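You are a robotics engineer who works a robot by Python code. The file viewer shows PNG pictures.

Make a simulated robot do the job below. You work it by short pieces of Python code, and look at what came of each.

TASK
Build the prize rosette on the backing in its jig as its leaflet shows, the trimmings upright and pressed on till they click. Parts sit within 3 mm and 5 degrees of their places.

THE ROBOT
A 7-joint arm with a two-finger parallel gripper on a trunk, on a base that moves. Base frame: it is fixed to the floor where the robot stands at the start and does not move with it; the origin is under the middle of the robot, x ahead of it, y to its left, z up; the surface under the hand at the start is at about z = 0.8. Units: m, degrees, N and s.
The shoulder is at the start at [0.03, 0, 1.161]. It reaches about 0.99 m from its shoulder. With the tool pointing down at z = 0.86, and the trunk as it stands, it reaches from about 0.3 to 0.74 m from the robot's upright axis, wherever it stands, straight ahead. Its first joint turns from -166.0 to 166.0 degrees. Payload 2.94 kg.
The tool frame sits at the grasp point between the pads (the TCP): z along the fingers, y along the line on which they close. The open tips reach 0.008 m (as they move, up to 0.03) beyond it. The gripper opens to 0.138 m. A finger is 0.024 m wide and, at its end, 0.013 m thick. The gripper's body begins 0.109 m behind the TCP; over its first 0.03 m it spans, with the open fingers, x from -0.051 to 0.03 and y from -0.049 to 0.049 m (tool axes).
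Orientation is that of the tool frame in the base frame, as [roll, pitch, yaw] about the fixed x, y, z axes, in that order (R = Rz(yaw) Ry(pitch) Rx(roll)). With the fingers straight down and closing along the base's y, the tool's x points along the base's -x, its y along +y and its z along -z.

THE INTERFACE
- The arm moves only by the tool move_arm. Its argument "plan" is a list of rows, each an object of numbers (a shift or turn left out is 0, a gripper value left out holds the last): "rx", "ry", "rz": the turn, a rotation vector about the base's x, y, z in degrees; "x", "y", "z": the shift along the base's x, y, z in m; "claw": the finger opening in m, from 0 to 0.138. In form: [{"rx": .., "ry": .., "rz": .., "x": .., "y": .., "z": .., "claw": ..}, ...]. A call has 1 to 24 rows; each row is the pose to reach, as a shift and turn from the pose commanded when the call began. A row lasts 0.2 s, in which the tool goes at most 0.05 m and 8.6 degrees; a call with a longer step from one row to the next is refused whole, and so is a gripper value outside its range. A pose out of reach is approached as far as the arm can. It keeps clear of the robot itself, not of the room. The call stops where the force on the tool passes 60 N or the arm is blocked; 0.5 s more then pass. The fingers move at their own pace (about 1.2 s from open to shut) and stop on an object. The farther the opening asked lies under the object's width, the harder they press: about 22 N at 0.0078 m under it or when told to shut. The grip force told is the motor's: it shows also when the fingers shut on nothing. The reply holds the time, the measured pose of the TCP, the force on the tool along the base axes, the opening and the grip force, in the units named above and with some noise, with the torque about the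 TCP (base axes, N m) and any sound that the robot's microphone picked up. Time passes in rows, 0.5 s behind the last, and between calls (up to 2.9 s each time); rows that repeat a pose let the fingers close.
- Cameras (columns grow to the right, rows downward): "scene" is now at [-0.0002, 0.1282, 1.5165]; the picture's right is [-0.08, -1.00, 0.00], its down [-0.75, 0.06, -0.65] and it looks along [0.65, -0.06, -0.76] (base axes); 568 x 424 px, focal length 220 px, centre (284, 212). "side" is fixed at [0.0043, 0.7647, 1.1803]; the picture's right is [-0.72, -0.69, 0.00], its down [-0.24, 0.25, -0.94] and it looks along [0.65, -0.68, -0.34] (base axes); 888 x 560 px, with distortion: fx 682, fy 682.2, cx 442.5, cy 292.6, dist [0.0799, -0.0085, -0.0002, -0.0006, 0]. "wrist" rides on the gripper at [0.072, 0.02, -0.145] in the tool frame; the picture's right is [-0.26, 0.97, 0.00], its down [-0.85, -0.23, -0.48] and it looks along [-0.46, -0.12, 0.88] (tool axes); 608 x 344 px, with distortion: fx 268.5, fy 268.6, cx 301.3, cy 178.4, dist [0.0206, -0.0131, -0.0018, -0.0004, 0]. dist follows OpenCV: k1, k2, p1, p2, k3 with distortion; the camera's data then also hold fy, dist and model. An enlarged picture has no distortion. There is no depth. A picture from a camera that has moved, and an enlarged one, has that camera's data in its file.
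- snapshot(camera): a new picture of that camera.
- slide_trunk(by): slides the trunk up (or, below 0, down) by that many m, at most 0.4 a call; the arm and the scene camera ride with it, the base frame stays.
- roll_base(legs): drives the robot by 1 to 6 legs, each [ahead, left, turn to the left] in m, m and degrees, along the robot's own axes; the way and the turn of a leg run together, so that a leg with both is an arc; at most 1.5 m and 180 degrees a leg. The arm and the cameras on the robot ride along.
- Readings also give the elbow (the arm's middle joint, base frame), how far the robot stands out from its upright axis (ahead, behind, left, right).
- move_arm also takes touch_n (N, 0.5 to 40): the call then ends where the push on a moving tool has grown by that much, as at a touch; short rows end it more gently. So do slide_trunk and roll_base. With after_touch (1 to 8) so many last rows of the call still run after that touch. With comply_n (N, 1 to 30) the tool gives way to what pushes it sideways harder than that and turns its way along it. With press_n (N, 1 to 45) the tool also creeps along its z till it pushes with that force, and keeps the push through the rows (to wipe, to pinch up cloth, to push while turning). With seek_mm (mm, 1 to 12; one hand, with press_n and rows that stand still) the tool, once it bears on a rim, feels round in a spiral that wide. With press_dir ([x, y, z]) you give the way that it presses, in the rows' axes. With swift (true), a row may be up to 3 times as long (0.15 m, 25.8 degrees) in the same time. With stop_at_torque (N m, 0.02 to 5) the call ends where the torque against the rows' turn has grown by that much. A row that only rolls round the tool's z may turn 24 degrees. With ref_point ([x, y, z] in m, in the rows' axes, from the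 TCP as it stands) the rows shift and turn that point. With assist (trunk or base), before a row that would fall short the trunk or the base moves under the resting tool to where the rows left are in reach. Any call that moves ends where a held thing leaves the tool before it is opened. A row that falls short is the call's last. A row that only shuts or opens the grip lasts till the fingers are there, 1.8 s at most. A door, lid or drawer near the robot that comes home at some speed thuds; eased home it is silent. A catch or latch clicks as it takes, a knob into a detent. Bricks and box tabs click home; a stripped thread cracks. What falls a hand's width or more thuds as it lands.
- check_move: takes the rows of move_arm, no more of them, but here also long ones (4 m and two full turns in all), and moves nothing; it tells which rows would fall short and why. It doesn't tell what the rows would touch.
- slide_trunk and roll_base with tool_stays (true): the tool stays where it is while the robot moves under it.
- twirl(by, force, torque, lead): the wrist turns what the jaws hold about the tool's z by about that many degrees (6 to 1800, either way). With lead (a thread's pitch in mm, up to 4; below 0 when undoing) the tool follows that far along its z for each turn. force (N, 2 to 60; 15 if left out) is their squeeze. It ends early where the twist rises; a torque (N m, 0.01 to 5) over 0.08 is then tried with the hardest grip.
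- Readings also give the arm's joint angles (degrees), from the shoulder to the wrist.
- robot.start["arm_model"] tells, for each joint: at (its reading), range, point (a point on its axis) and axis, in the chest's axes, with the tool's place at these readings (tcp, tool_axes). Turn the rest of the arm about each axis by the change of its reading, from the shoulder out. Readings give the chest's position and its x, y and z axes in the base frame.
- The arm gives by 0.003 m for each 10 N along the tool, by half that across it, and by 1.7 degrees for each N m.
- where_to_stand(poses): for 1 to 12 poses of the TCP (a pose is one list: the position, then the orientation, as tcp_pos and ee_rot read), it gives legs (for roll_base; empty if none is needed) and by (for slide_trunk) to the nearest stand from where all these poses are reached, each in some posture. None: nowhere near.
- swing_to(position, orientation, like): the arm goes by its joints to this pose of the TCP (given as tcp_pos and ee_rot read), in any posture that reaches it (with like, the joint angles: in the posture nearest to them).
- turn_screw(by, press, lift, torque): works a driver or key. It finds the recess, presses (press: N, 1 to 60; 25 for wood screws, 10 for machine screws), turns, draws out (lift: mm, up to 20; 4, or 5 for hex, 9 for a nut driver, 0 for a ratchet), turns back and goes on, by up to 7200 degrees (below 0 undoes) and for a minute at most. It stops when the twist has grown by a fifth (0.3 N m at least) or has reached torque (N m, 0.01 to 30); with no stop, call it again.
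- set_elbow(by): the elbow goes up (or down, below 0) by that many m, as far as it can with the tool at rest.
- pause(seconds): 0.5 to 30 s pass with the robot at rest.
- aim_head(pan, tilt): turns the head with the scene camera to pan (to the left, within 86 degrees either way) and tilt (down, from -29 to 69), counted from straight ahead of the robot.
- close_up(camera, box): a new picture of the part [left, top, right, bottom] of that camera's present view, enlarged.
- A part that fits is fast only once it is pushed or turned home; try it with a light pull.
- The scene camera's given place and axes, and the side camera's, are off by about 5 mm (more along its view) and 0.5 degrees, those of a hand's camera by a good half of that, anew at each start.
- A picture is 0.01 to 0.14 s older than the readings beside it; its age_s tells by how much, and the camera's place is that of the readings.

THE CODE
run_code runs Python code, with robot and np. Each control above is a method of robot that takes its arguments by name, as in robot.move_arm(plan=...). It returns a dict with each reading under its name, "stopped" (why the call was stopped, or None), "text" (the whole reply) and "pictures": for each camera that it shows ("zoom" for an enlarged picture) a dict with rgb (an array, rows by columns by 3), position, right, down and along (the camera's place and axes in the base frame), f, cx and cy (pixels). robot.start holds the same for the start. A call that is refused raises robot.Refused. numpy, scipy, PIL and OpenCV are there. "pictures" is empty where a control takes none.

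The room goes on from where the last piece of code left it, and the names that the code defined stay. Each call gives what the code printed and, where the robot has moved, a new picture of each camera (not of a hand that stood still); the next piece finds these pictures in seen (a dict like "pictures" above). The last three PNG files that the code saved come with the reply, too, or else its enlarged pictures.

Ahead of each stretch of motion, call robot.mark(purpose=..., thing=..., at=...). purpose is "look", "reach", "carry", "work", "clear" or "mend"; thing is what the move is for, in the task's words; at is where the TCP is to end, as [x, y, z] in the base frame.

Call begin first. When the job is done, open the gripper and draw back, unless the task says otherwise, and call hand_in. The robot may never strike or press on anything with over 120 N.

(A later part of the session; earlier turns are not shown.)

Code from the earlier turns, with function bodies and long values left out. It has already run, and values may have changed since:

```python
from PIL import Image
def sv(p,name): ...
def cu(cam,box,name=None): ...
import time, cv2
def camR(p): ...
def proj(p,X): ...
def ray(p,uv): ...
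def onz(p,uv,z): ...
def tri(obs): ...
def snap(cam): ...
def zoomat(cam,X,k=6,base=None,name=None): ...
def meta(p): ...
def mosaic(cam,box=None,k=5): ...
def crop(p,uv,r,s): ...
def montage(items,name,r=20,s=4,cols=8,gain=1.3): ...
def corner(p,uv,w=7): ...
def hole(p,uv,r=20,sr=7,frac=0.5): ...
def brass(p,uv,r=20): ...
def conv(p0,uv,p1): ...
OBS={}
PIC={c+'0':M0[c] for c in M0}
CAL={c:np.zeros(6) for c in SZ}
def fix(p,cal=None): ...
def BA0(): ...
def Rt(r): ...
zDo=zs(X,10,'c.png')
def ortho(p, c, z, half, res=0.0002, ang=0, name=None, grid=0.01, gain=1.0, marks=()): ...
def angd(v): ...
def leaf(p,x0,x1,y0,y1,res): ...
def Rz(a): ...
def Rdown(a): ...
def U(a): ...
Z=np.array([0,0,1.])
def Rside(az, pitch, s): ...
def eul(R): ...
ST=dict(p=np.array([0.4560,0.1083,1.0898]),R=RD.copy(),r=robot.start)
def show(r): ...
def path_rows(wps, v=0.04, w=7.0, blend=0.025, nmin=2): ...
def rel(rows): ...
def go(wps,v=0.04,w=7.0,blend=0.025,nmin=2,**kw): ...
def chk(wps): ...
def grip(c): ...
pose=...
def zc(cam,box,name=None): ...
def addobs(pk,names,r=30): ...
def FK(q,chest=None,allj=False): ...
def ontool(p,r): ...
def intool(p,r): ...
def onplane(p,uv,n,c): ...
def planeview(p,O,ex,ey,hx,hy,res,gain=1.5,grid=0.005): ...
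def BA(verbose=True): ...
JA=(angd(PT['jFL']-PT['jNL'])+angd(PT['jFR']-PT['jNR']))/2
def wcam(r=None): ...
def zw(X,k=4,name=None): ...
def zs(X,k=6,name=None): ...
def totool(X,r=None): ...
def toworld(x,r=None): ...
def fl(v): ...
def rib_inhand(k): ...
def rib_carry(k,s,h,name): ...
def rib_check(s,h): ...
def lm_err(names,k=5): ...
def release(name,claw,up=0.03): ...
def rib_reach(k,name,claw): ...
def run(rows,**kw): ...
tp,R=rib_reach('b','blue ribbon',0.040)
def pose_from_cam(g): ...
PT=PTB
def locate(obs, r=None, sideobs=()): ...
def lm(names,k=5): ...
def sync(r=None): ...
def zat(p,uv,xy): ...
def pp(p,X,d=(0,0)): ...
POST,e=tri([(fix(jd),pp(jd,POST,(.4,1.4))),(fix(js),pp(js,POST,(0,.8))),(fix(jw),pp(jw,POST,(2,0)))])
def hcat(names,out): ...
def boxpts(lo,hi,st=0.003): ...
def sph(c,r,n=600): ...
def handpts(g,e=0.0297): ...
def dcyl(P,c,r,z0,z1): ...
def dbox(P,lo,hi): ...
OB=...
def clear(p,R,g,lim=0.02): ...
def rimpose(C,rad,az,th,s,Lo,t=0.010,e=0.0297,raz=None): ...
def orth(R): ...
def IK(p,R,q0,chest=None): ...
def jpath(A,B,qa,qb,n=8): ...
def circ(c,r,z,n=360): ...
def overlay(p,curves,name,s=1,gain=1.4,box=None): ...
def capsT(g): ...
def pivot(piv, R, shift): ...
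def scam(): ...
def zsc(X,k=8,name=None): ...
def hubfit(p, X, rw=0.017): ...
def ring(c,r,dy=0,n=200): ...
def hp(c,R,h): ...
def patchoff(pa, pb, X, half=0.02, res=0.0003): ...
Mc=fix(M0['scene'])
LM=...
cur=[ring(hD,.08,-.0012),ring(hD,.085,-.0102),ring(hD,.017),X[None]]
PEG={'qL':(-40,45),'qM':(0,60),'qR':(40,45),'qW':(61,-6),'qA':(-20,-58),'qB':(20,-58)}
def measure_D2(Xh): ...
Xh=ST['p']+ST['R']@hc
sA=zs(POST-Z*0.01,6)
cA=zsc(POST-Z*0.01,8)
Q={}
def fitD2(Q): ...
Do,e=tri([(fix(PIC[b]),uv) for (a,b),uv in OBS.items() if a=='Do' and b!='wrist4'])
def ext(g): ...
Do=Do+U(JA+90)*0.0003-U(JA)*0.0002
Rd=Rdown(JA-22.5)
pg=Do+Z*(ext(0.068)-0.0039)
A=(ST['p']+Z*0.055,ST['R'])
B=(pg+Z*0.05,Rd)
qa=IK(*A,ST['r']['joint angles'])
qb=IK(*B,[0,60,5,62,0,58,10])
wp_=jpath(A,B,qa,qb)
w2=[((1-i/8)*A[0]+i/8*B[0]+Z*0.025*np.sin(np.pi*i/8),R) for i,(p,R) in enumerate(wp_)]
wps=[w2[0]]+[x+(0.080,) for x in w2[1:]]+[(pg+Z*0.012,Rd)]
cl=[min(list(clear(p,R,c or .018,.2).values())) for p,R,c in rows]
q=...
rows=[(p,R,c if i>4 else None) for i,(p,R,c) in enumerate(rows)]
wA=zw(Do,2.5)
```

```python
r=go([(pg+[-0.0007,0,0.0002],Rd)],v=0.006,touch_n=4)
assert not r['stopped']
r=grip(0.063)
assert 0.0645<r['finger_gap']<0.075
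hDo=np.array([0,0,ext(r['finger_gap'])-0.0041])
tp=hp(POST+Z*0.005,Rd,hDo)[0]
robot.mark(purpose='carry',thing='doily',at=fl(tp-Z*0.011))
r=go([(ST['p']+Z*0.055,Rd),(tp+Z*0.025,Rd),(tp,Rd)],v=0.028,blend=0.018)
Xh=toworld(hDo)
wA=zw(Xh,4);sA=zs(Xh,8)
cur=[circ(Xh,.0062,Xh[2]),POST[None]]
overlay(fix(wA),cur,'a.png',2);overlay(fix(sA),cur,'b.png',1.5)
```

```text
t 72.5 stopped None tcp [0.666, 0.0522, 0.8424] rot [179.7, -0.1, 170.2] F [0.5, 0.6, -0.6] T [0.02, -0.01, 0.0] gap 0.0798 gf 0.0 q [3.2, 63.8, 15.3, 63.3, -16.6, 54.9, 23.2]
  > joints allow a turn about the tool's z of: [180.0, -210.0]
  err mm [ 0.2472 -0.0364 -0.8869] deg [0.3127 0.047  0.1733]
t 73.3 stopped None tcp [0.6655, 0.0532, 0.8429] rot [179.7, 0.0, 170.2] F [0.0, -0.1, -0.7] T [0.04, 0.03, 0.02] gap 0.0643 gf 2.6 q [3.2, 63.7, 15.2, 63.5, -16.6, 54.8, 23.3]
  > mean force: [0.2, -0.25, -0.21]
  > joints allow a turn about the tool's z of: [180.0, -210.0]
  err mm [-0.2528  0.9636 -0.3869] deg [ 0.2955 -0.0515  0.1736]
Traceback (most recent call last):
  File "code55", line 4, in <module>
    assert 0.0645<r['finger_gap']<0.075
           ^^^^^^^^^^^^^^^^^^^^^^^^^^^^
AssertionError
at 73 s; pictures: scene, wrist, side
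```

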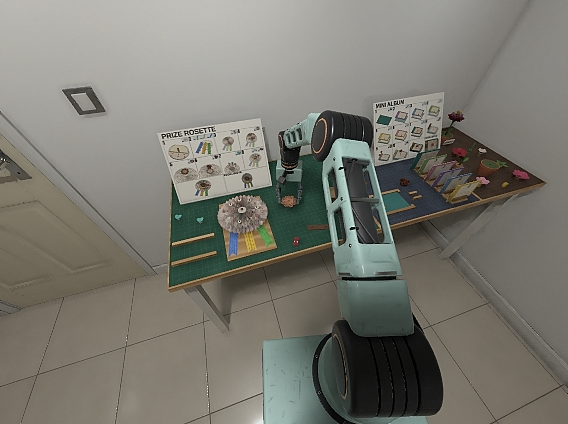

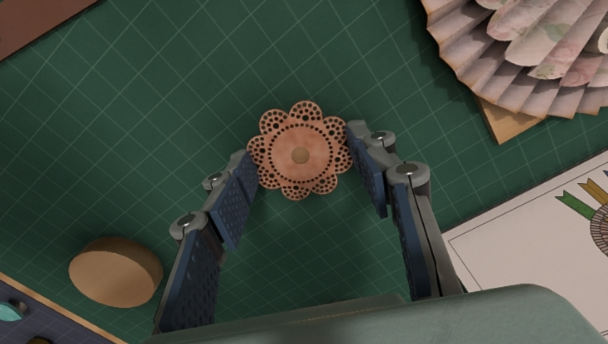

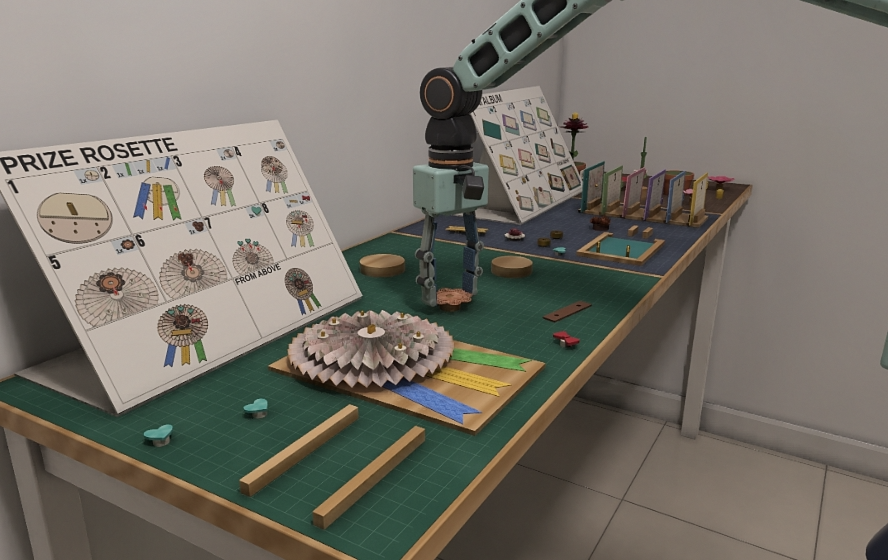

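```python
r=grip(0.059)
hDo=np.array([0,0,ext(r['finger_gap'])-0.0041]);Xh=toworld(hDo)
wA=zw(Xh,2.5);sA=zs(Xh,8)
cur=[circ(Xh,.0062,Xh[2]),circ(Xh,.036,Xh[2])]
overlay(fix(wA),cur,'a.png',2);overlay(fix(sA),cur,'b.png',1.5)
```

```text
t 73.9 stopped None tcp [0.6655, 0.0532, 0.843] rot [179.7, 0.0, 170.2] F [0.1, 0.8, 0.2] T [0.02, 0.05, 0.0] gap 0.0643 gf 13.5 q [3.2, 63.7, 15.2, 63.5, -16.6, 54.8, 23.3]
  > mean force: [-0.33, 0.08, 0.15]
  > joints allow a turn about the tool's z of: [180.0, -210.0]
  err mm [-0.2528  0.9636 -0.2869] deg [ 0.2955 -0.0515  0.1736]
at 74 s; pictures: scene, wrist, side, a.png, b.png
```

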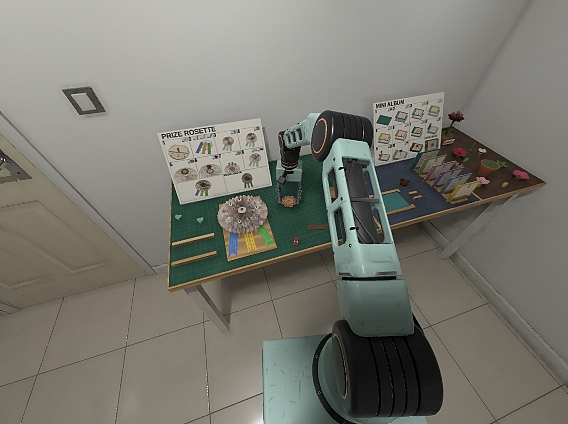

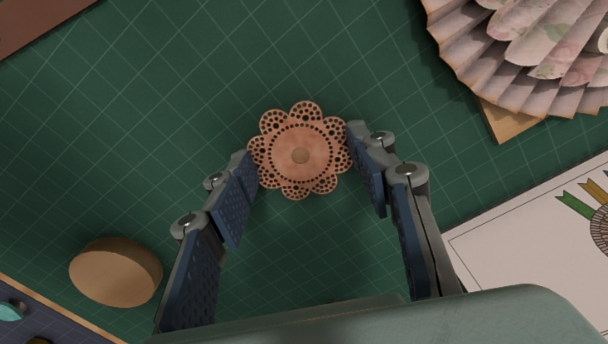

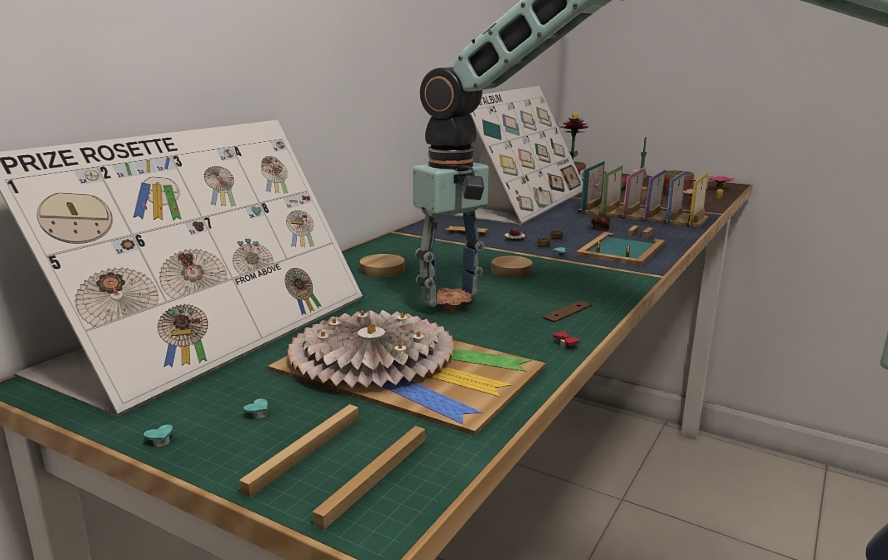

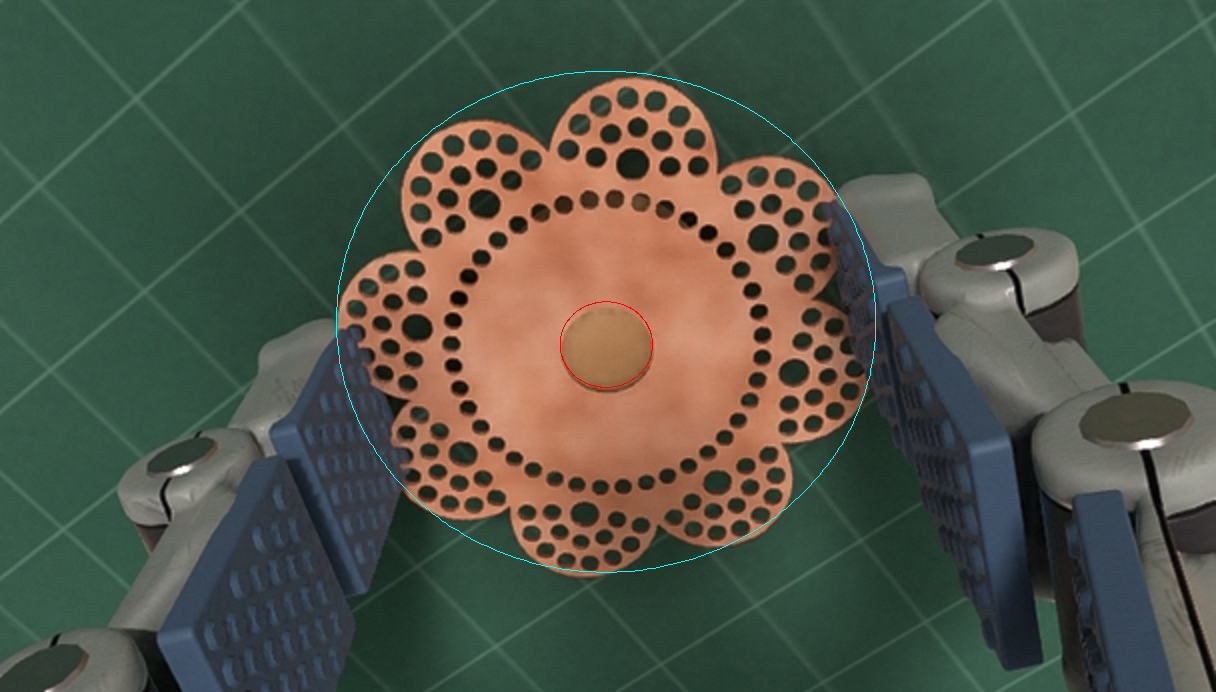

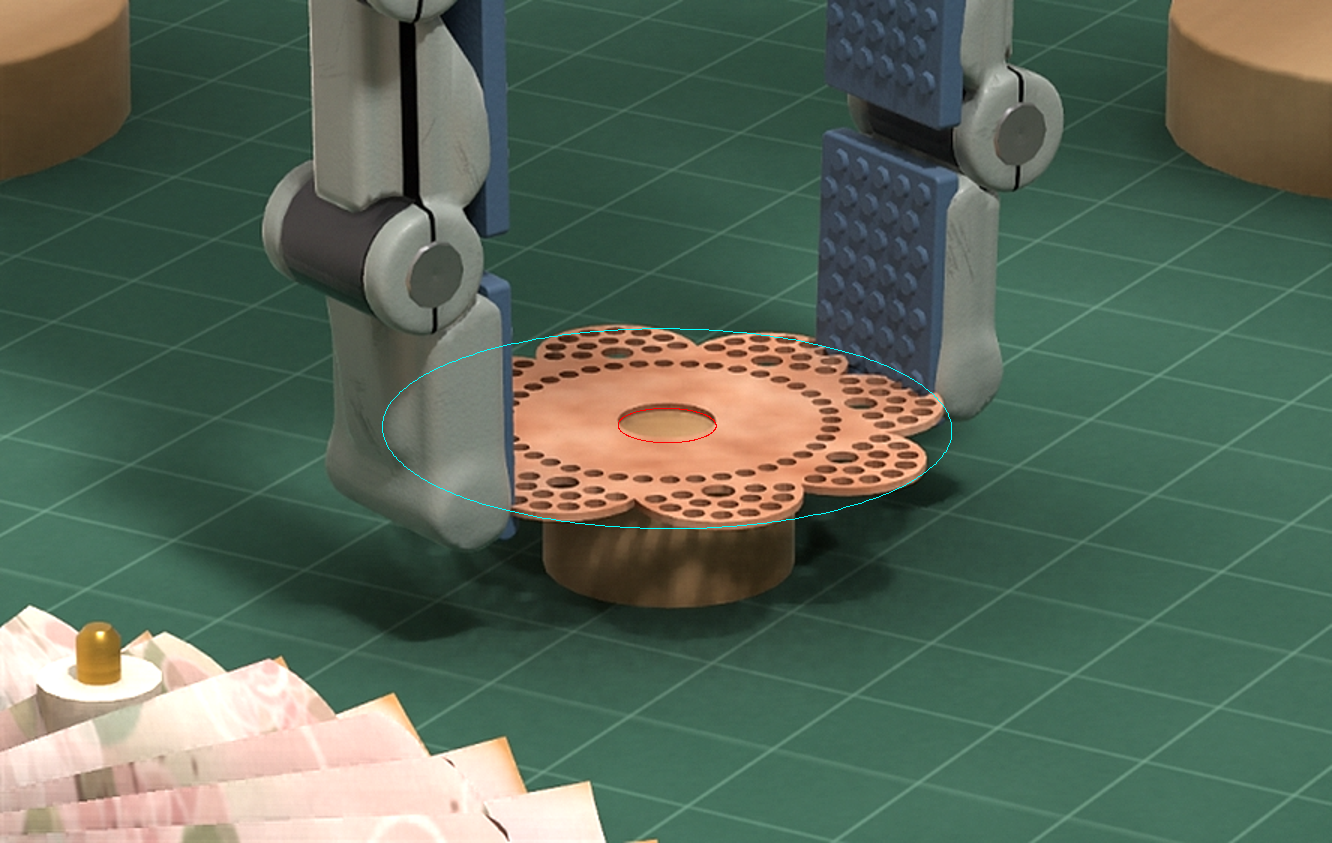

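```python
X,e=tri([(fix(wA),pp(wA,Xh,(0.2,2.3))),(fix(sA),pp(sA,Xh,(0,-2.7)))]);hDo=totool(X);print(hDo,e)
tp=hp(POST+Z*0.005,Rd,hDo)[0]
robot.mark(purpose='carry',thing='doily',at=fl(tp-Z*0.011))
r=go([(ST['p']+Z*0.055,Rd),(tp+Z*0.025,Rd),(tp,Rd)],v=0.028,blend=0.018)
Xh=toworld(hDo)
wA=zw(Xh,4);sA=zs(Xh,8)
cur=[circ(Xh,.0062,Xh[2]),POST[None]]
overlay(fix(wA),cur,'a.png',2);overlay(fix(sA),cur,'b.png',1.5)
PT.update(Q)
q=locate(lm(['qA','qB','qM']));print((toworld(hDo,q)-POST)*1000)
```

```text
[-0.0004 -0.0002  0.024 ] [0.11537848352551472, 0.11537848352561142]
t 76.9 stopped None tcp [0.6178, 0.2541, 0.8739] rot [179.7, -0.1, 170.2] F [0.0, 1.2, -0.6] T [0.01, 0.04, 0.01] gap 0.0643 gf 14.0 q [-15.1, 60.8, 15.7, 63.9, -16.1, 57.3, 41.6]
  > joints allow a turn about the tool's z of: [160.0, -230.0]
  err mm [ 1.3789  2.6535 -1.5825] deg [0.3127 0.047  0.1733]
locate: shift mm [-1.4401 -1.9724  0.9555] deg [-0.016  -0.0183 -0.0849] maxres 2.47
[-0.0728  0.8061  4.372 ]
at 77 s; pictures: scene, wrist, side, a.png, b.png
```

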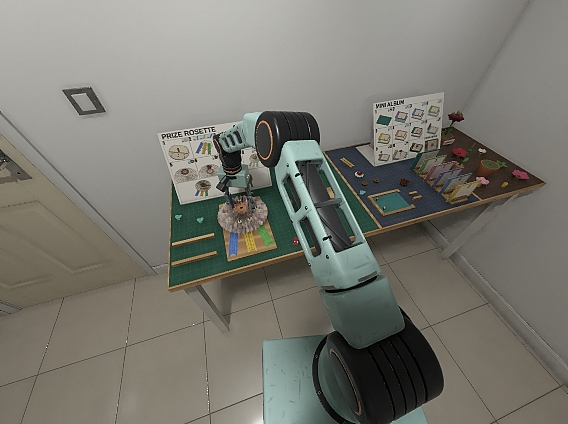

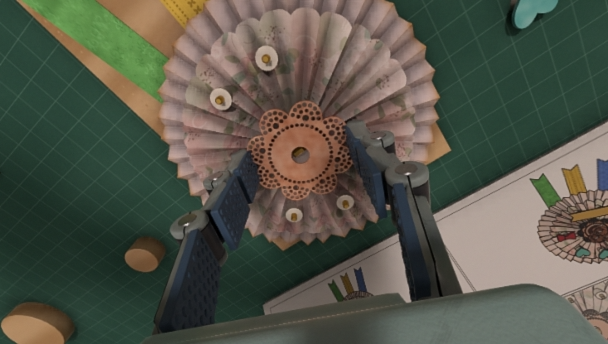

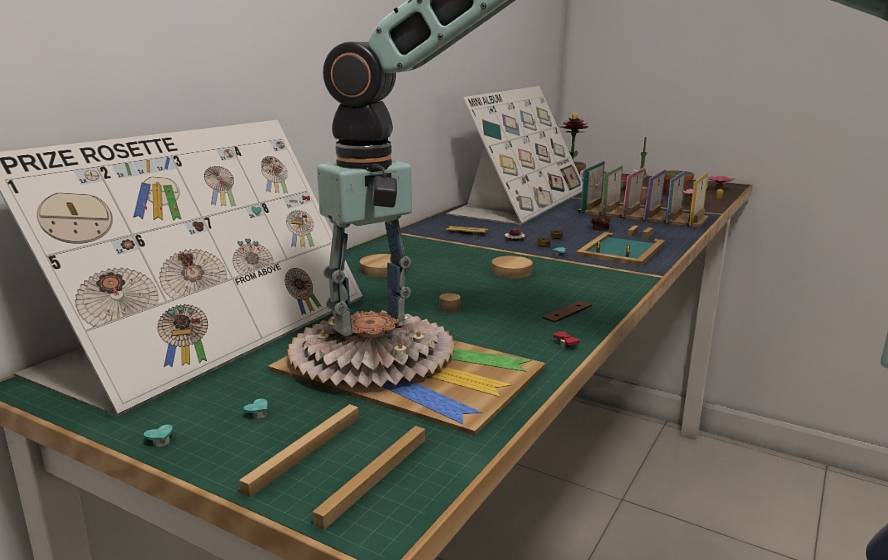

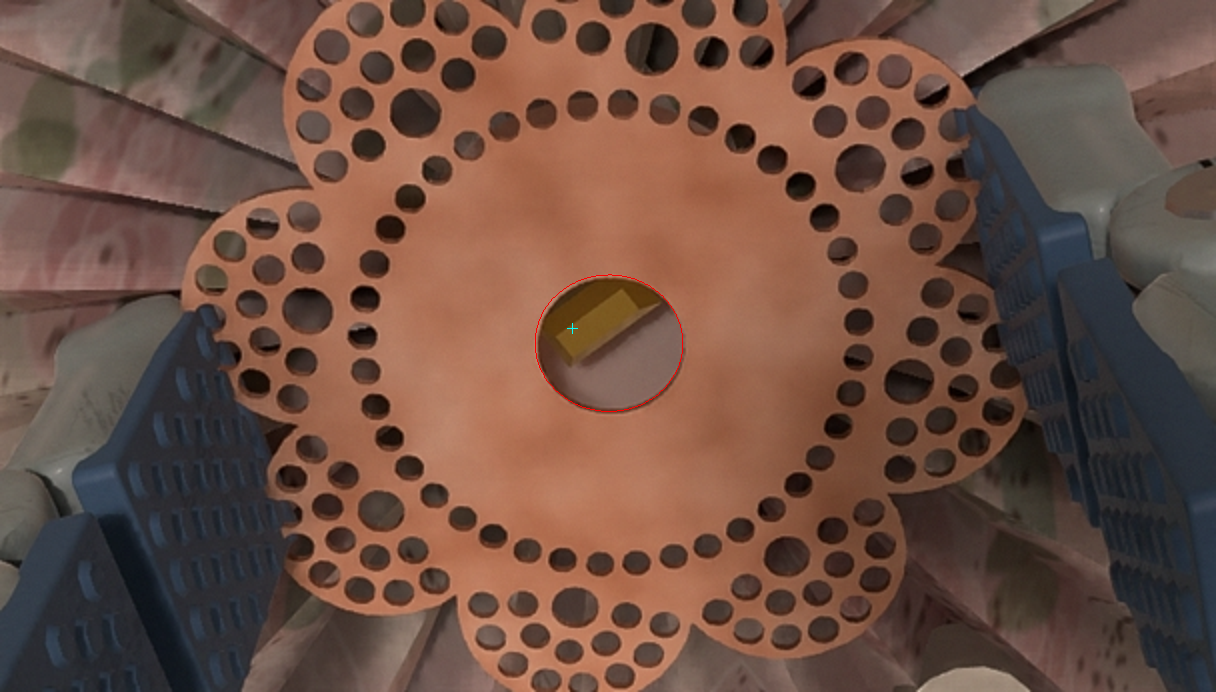

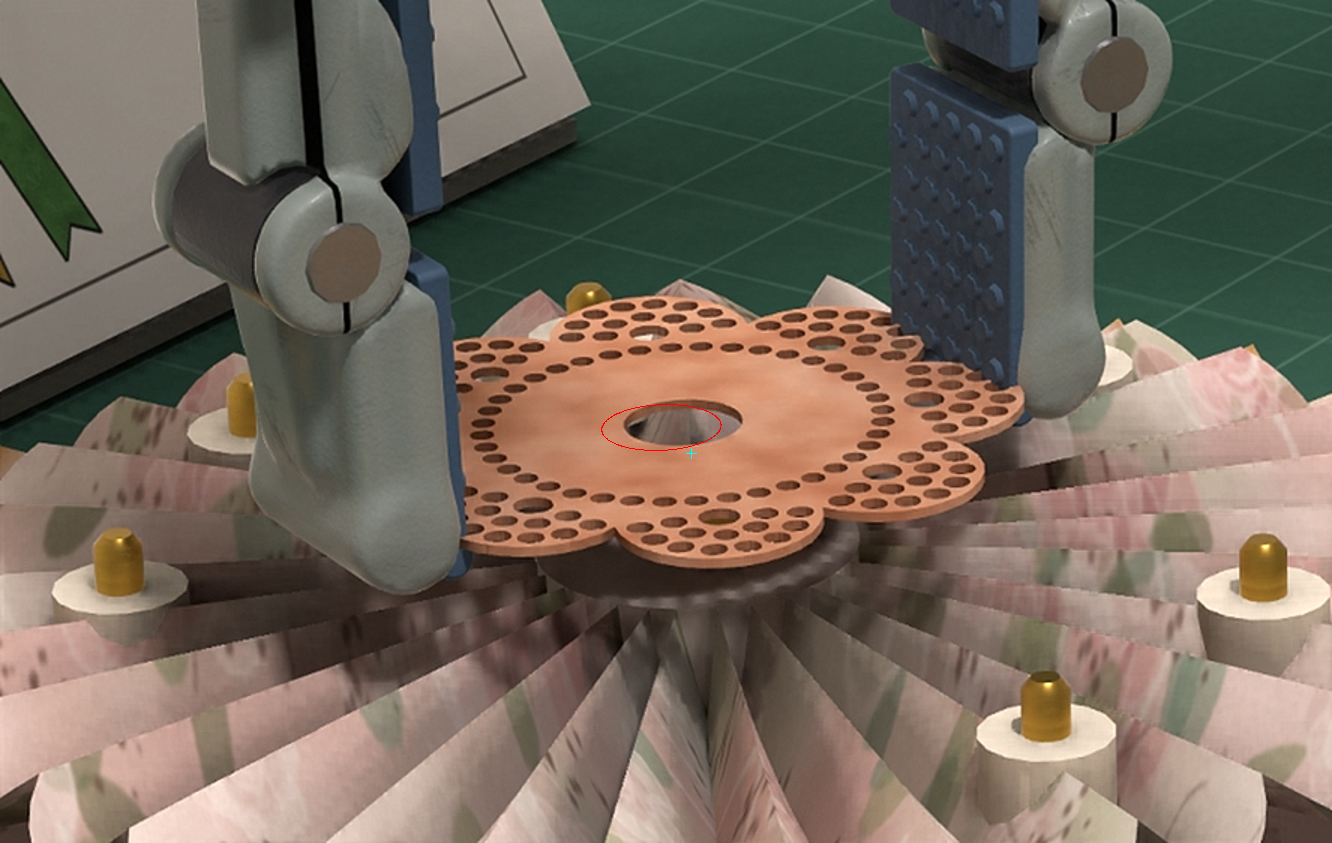

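```python
print(pp(ontool(wA,q),POST)*2)
d=np.array([0.0001,-0.0007,0])
r=go([(ST['p']+d-Z*0.002,Rd),(ST['p']+d-Z*0.0094,Rd)],v=0.003,blend=0.001,touch_n=2.5)
zs(POST,6,'a.png')
if ST['p'][2]<0.868:
    release('doily',0.072)
zs(POST,6,'b.png');zw(POST,2.5,'c.png');
```

```text
[600.4848 328.1867]
t 78.3 stopped stopped in row 5: the force on the tool changed by as much as was asked; the commanded pose now lies on the row's line, as far along as the tool got tcp [0.6158, 0.2515, 0.8692] rot [179.8, -0.1, 170.2] F [0.0, 0.7, 0.9] T [-0.02, -0.02, 0.0] gap 0.0643 gf 13.7 q [-15.1, 61.1, 15.5, 64.1, -16.1, 56.7, 41.6]
  > joints allow a turn about the tool's z of: [160.0, -230.0]
  > stopped in row 5: the force on the tool changed by as much as was asked; the commanded pose now lies on the row's line, as far along as the tool got
  err mm [-0.7211  0.7535  0.    ] deg [0.2142 0.0642 0.1734]
at 78 s; pictures: scene, wrist, side, a.png, b.png, c.png
```

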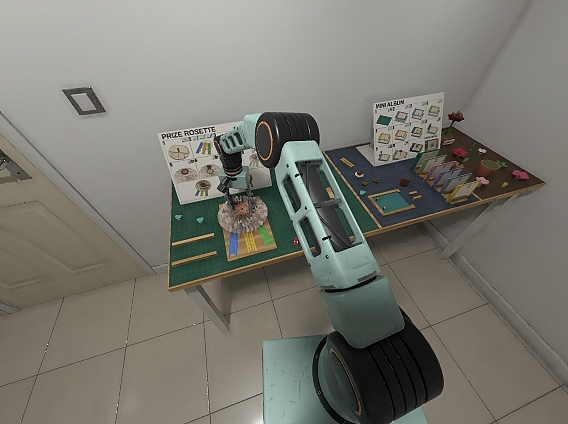

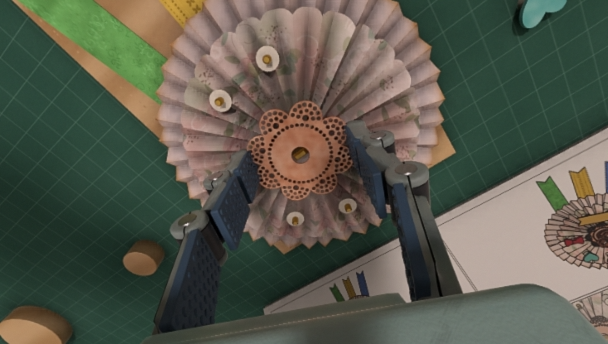

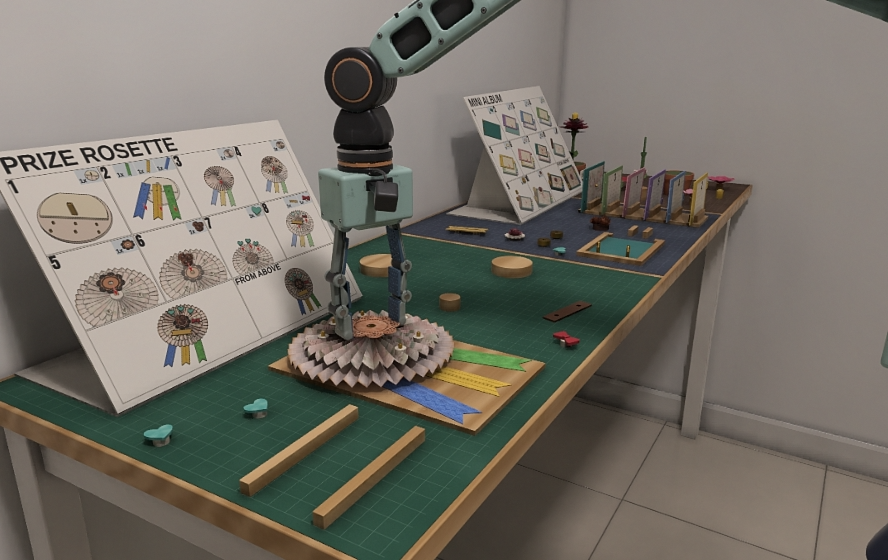

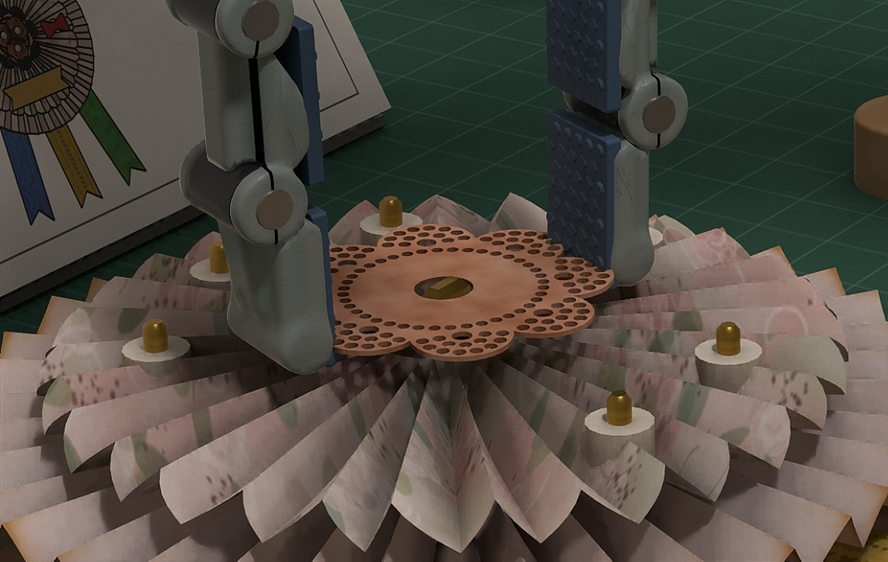

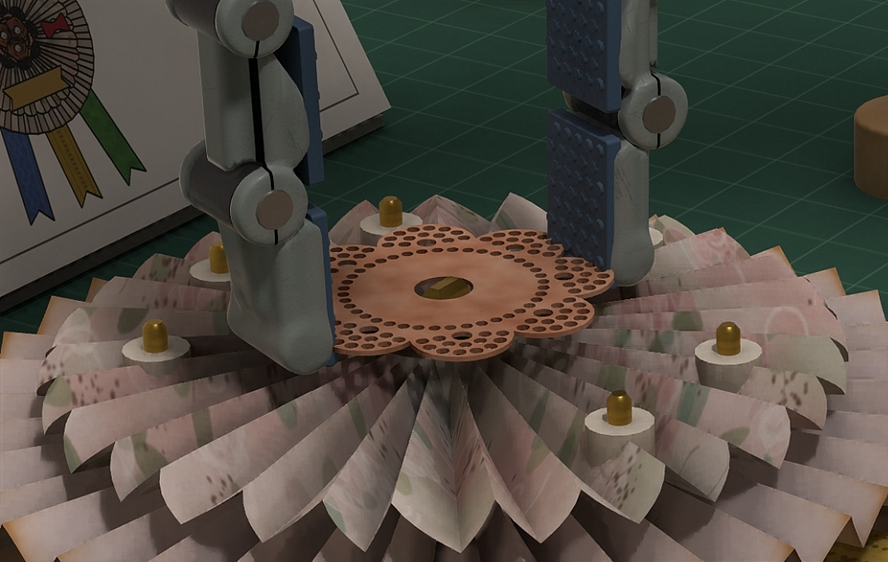

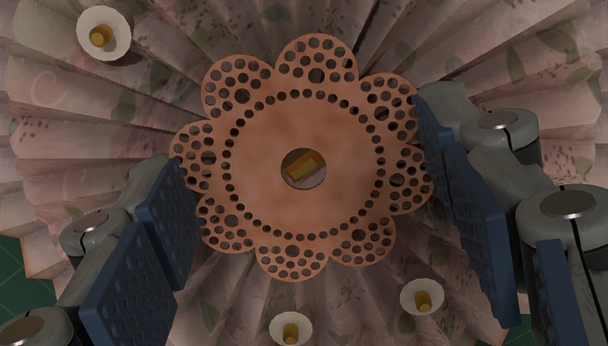

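```python
def cmdpose(): return {'tcp_pos':ST['p'].copy(),'ee_rot':eul(ST['R'])}
q=locate(lm(['qA','qB','qM','qL']),cmdpose());print((toworld(hDo,q)-POST)*1000)
wA=fix(ontool(zw(POST,8),q))
ortho(wA,POST,POST[2]-0.001,0.009,0.00003,JA,'t1.png',0.002,1.8);ortho(fix(zs(POST,12)),POST,POST[2]-0.001,0.009,0.00003,JA,'t2.png',0.002,1.8);hcat(['t1.png','t2.png'],'a.png')
```

```text
locate: shift mm [-0.7374  0.562   0.6519] deg [-0.0466  0.0065  0.1955] maxres 2.49
[-0.6393 -0.1563 -0.6305]
at 78 s; pictures: a.png
```

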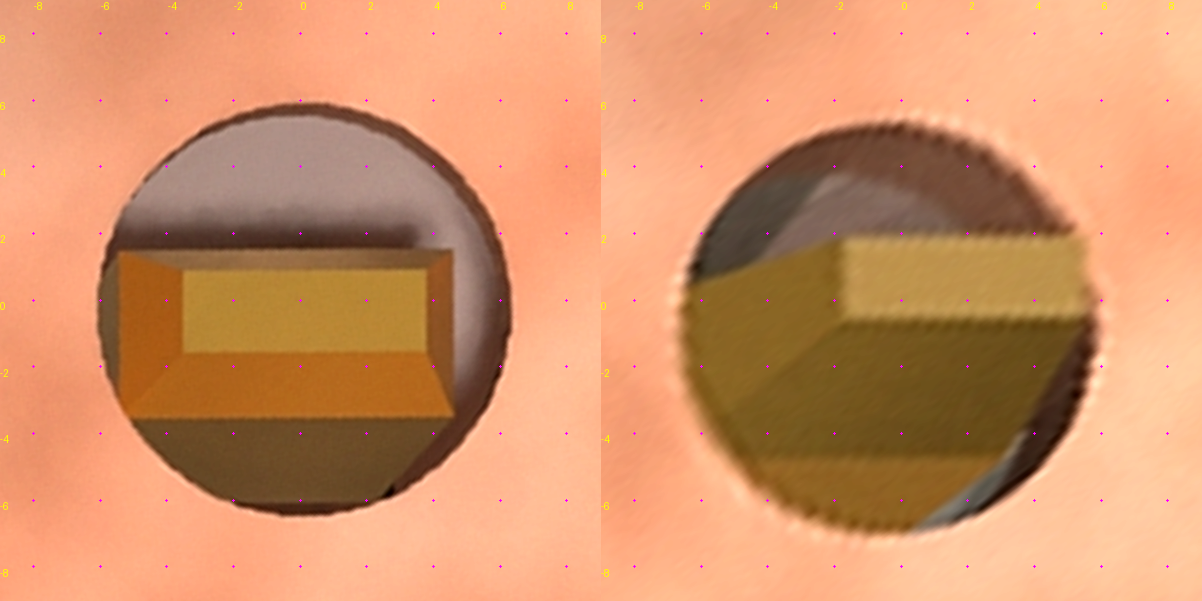

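```python
r=go([(ST['p']-Z*0.004,Rd)],v=0.003,touch_n=5)
release('doily',0.072)
zs(POST,6,'b.png');zw(POST,2.5,'c.png');
```

```text
t 79.3 stopped None tcp [0.6165, 0.2523, 0.8653] rot [179.8, -0.1, 170.2] F [-1.2, -0.7, 0.1] T [0.02, -0.04, -0.01] gap 0.0643 gf 13.5 q [-15.1, 61.5, 15.5, 64.1, -16.1, 56.4, 41.6]
  > joints allow a turn about the tool's z of: [160.0, -230.0]
  err mm [-0.0211  1.5535  0.1   ] deg [0.2142 0.0642 0.1734]
t 79.9 stopped None tcp [0.6172, 0.252, 0.8666] rot [179.8, 0.0, 170.2] F [-0.6, -1.3, -0.3] T [0.0, -0.03, 0.02] gap 0.0715 gf 0.1 q [-15.1, 61.6, 15.4, 63.7, -16.1, 56.6, 41.5]
  > mean force: [-0.06, -0.08, -0.04]
  > joints allow a turn about the tool's z of: [160.0, -230.0]
  err mm [0.6789 1.2535 1.4   ] deg [ 0.197  -0.0343  0.1736]
at 80 s; pictures: scene, wrist, side, b.png, c.png
```

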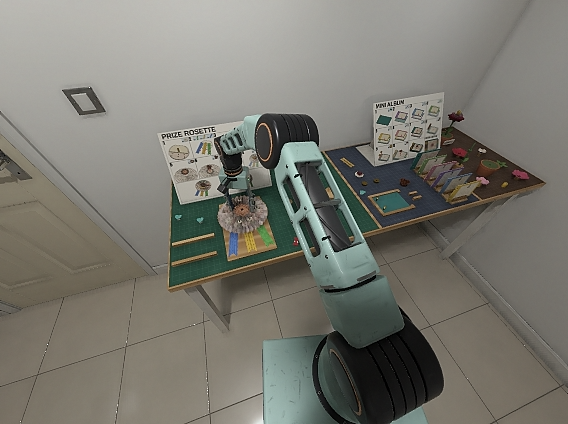

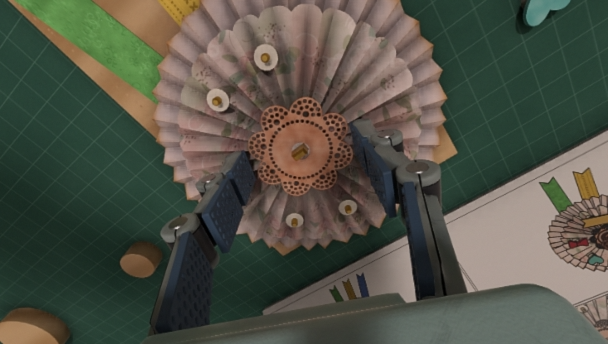

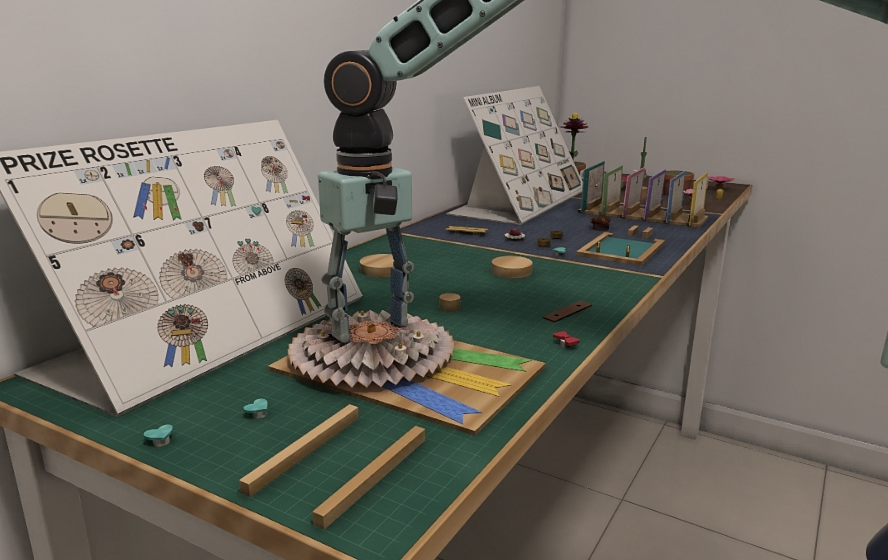

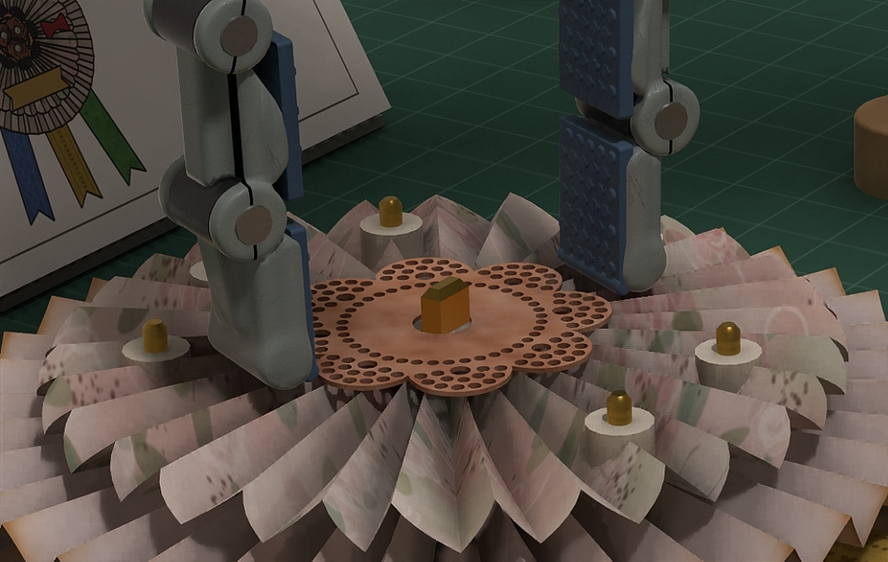

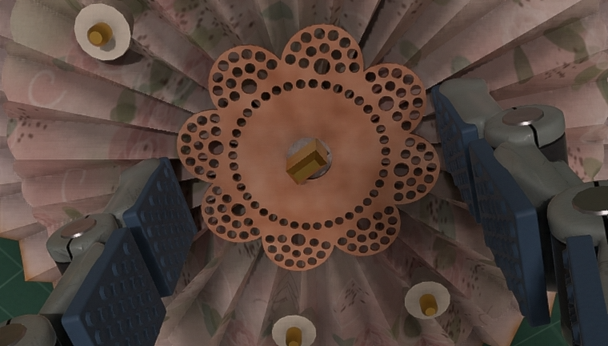

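```python
Mc1=fix(PIC['scene1'])
RO=onz(Mc1,(630,382),0.815)[0];H3=onz(Mc1,(379,437),0.81)[0];BN=onz(Mc1,(285,257),0.81)[0];BW=onz(Mc,(884,795),0.81)[0]
ZP={}
rowsI=[]
for k,X in [('RO',RO),('H3',H3),('BN',BN),('BW',BW),('H1',LM['H1']),('H2',LM['H2'])]:
    ZP[k]=(zs(X,8),zsc(X,8));print(k,X)
def gam(im,g=0.7): return (255*(im/255.)**g).astype(np.uint8)
def cr(p,X,half=0.035,n=500):
    f=fix(p);r=half*f['f']/((X-f['position'])@f['along']);return cv2.resize(gam(crop(p,proj(f,X)[0],r,n/2/r)),(n,n))
Image.fromarray(np.vstack([np.hstack([cr(ZP[k][i],X,h) for k,X,h in [('RO',RO,.035),('BN',BN,.05),('BW',BW,.025)]]) for i in (0,1)])).save('a.png')
Image.fromarray(np.vstack([np.hstack([cr(ZP[k][i],X,.02) for k,X in [('H1',LM['H1']),('H2',LM['H2']),('H3',H3)]]) for i in (0,1)])).save('b.png')
P=[pose(np.r_[X[:2],z],Rdown(a)) for X,a in [(RO,0),(BN,-60),(LM['H1'],0),(POST,JA)] for z in (0.83,0.90)]+[pose(np.r_[BW[:2],.83],Rdown(70))]
print(robot.where_to_stand(poses=P)['text'])
```

```text
RO [ 0.7408 -0.5085  0.815 ]
H3 [ 0.7022 -0.2946  0.81  ]
BN [ 0.9315 -0.2857  0.81  ]
BW [0.4607 0.0437 0.81  ]
H1 [0.624  0.5193 0.81  ]
H2 [0.6013 0.4254 0.81  ]
legs: [[0.525, -0.075, 0.0], [0.0, 0.0, 60.0]]
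by: -0.3
at 80 s; pictures: scene, wrist, side, a.png, b.png
```

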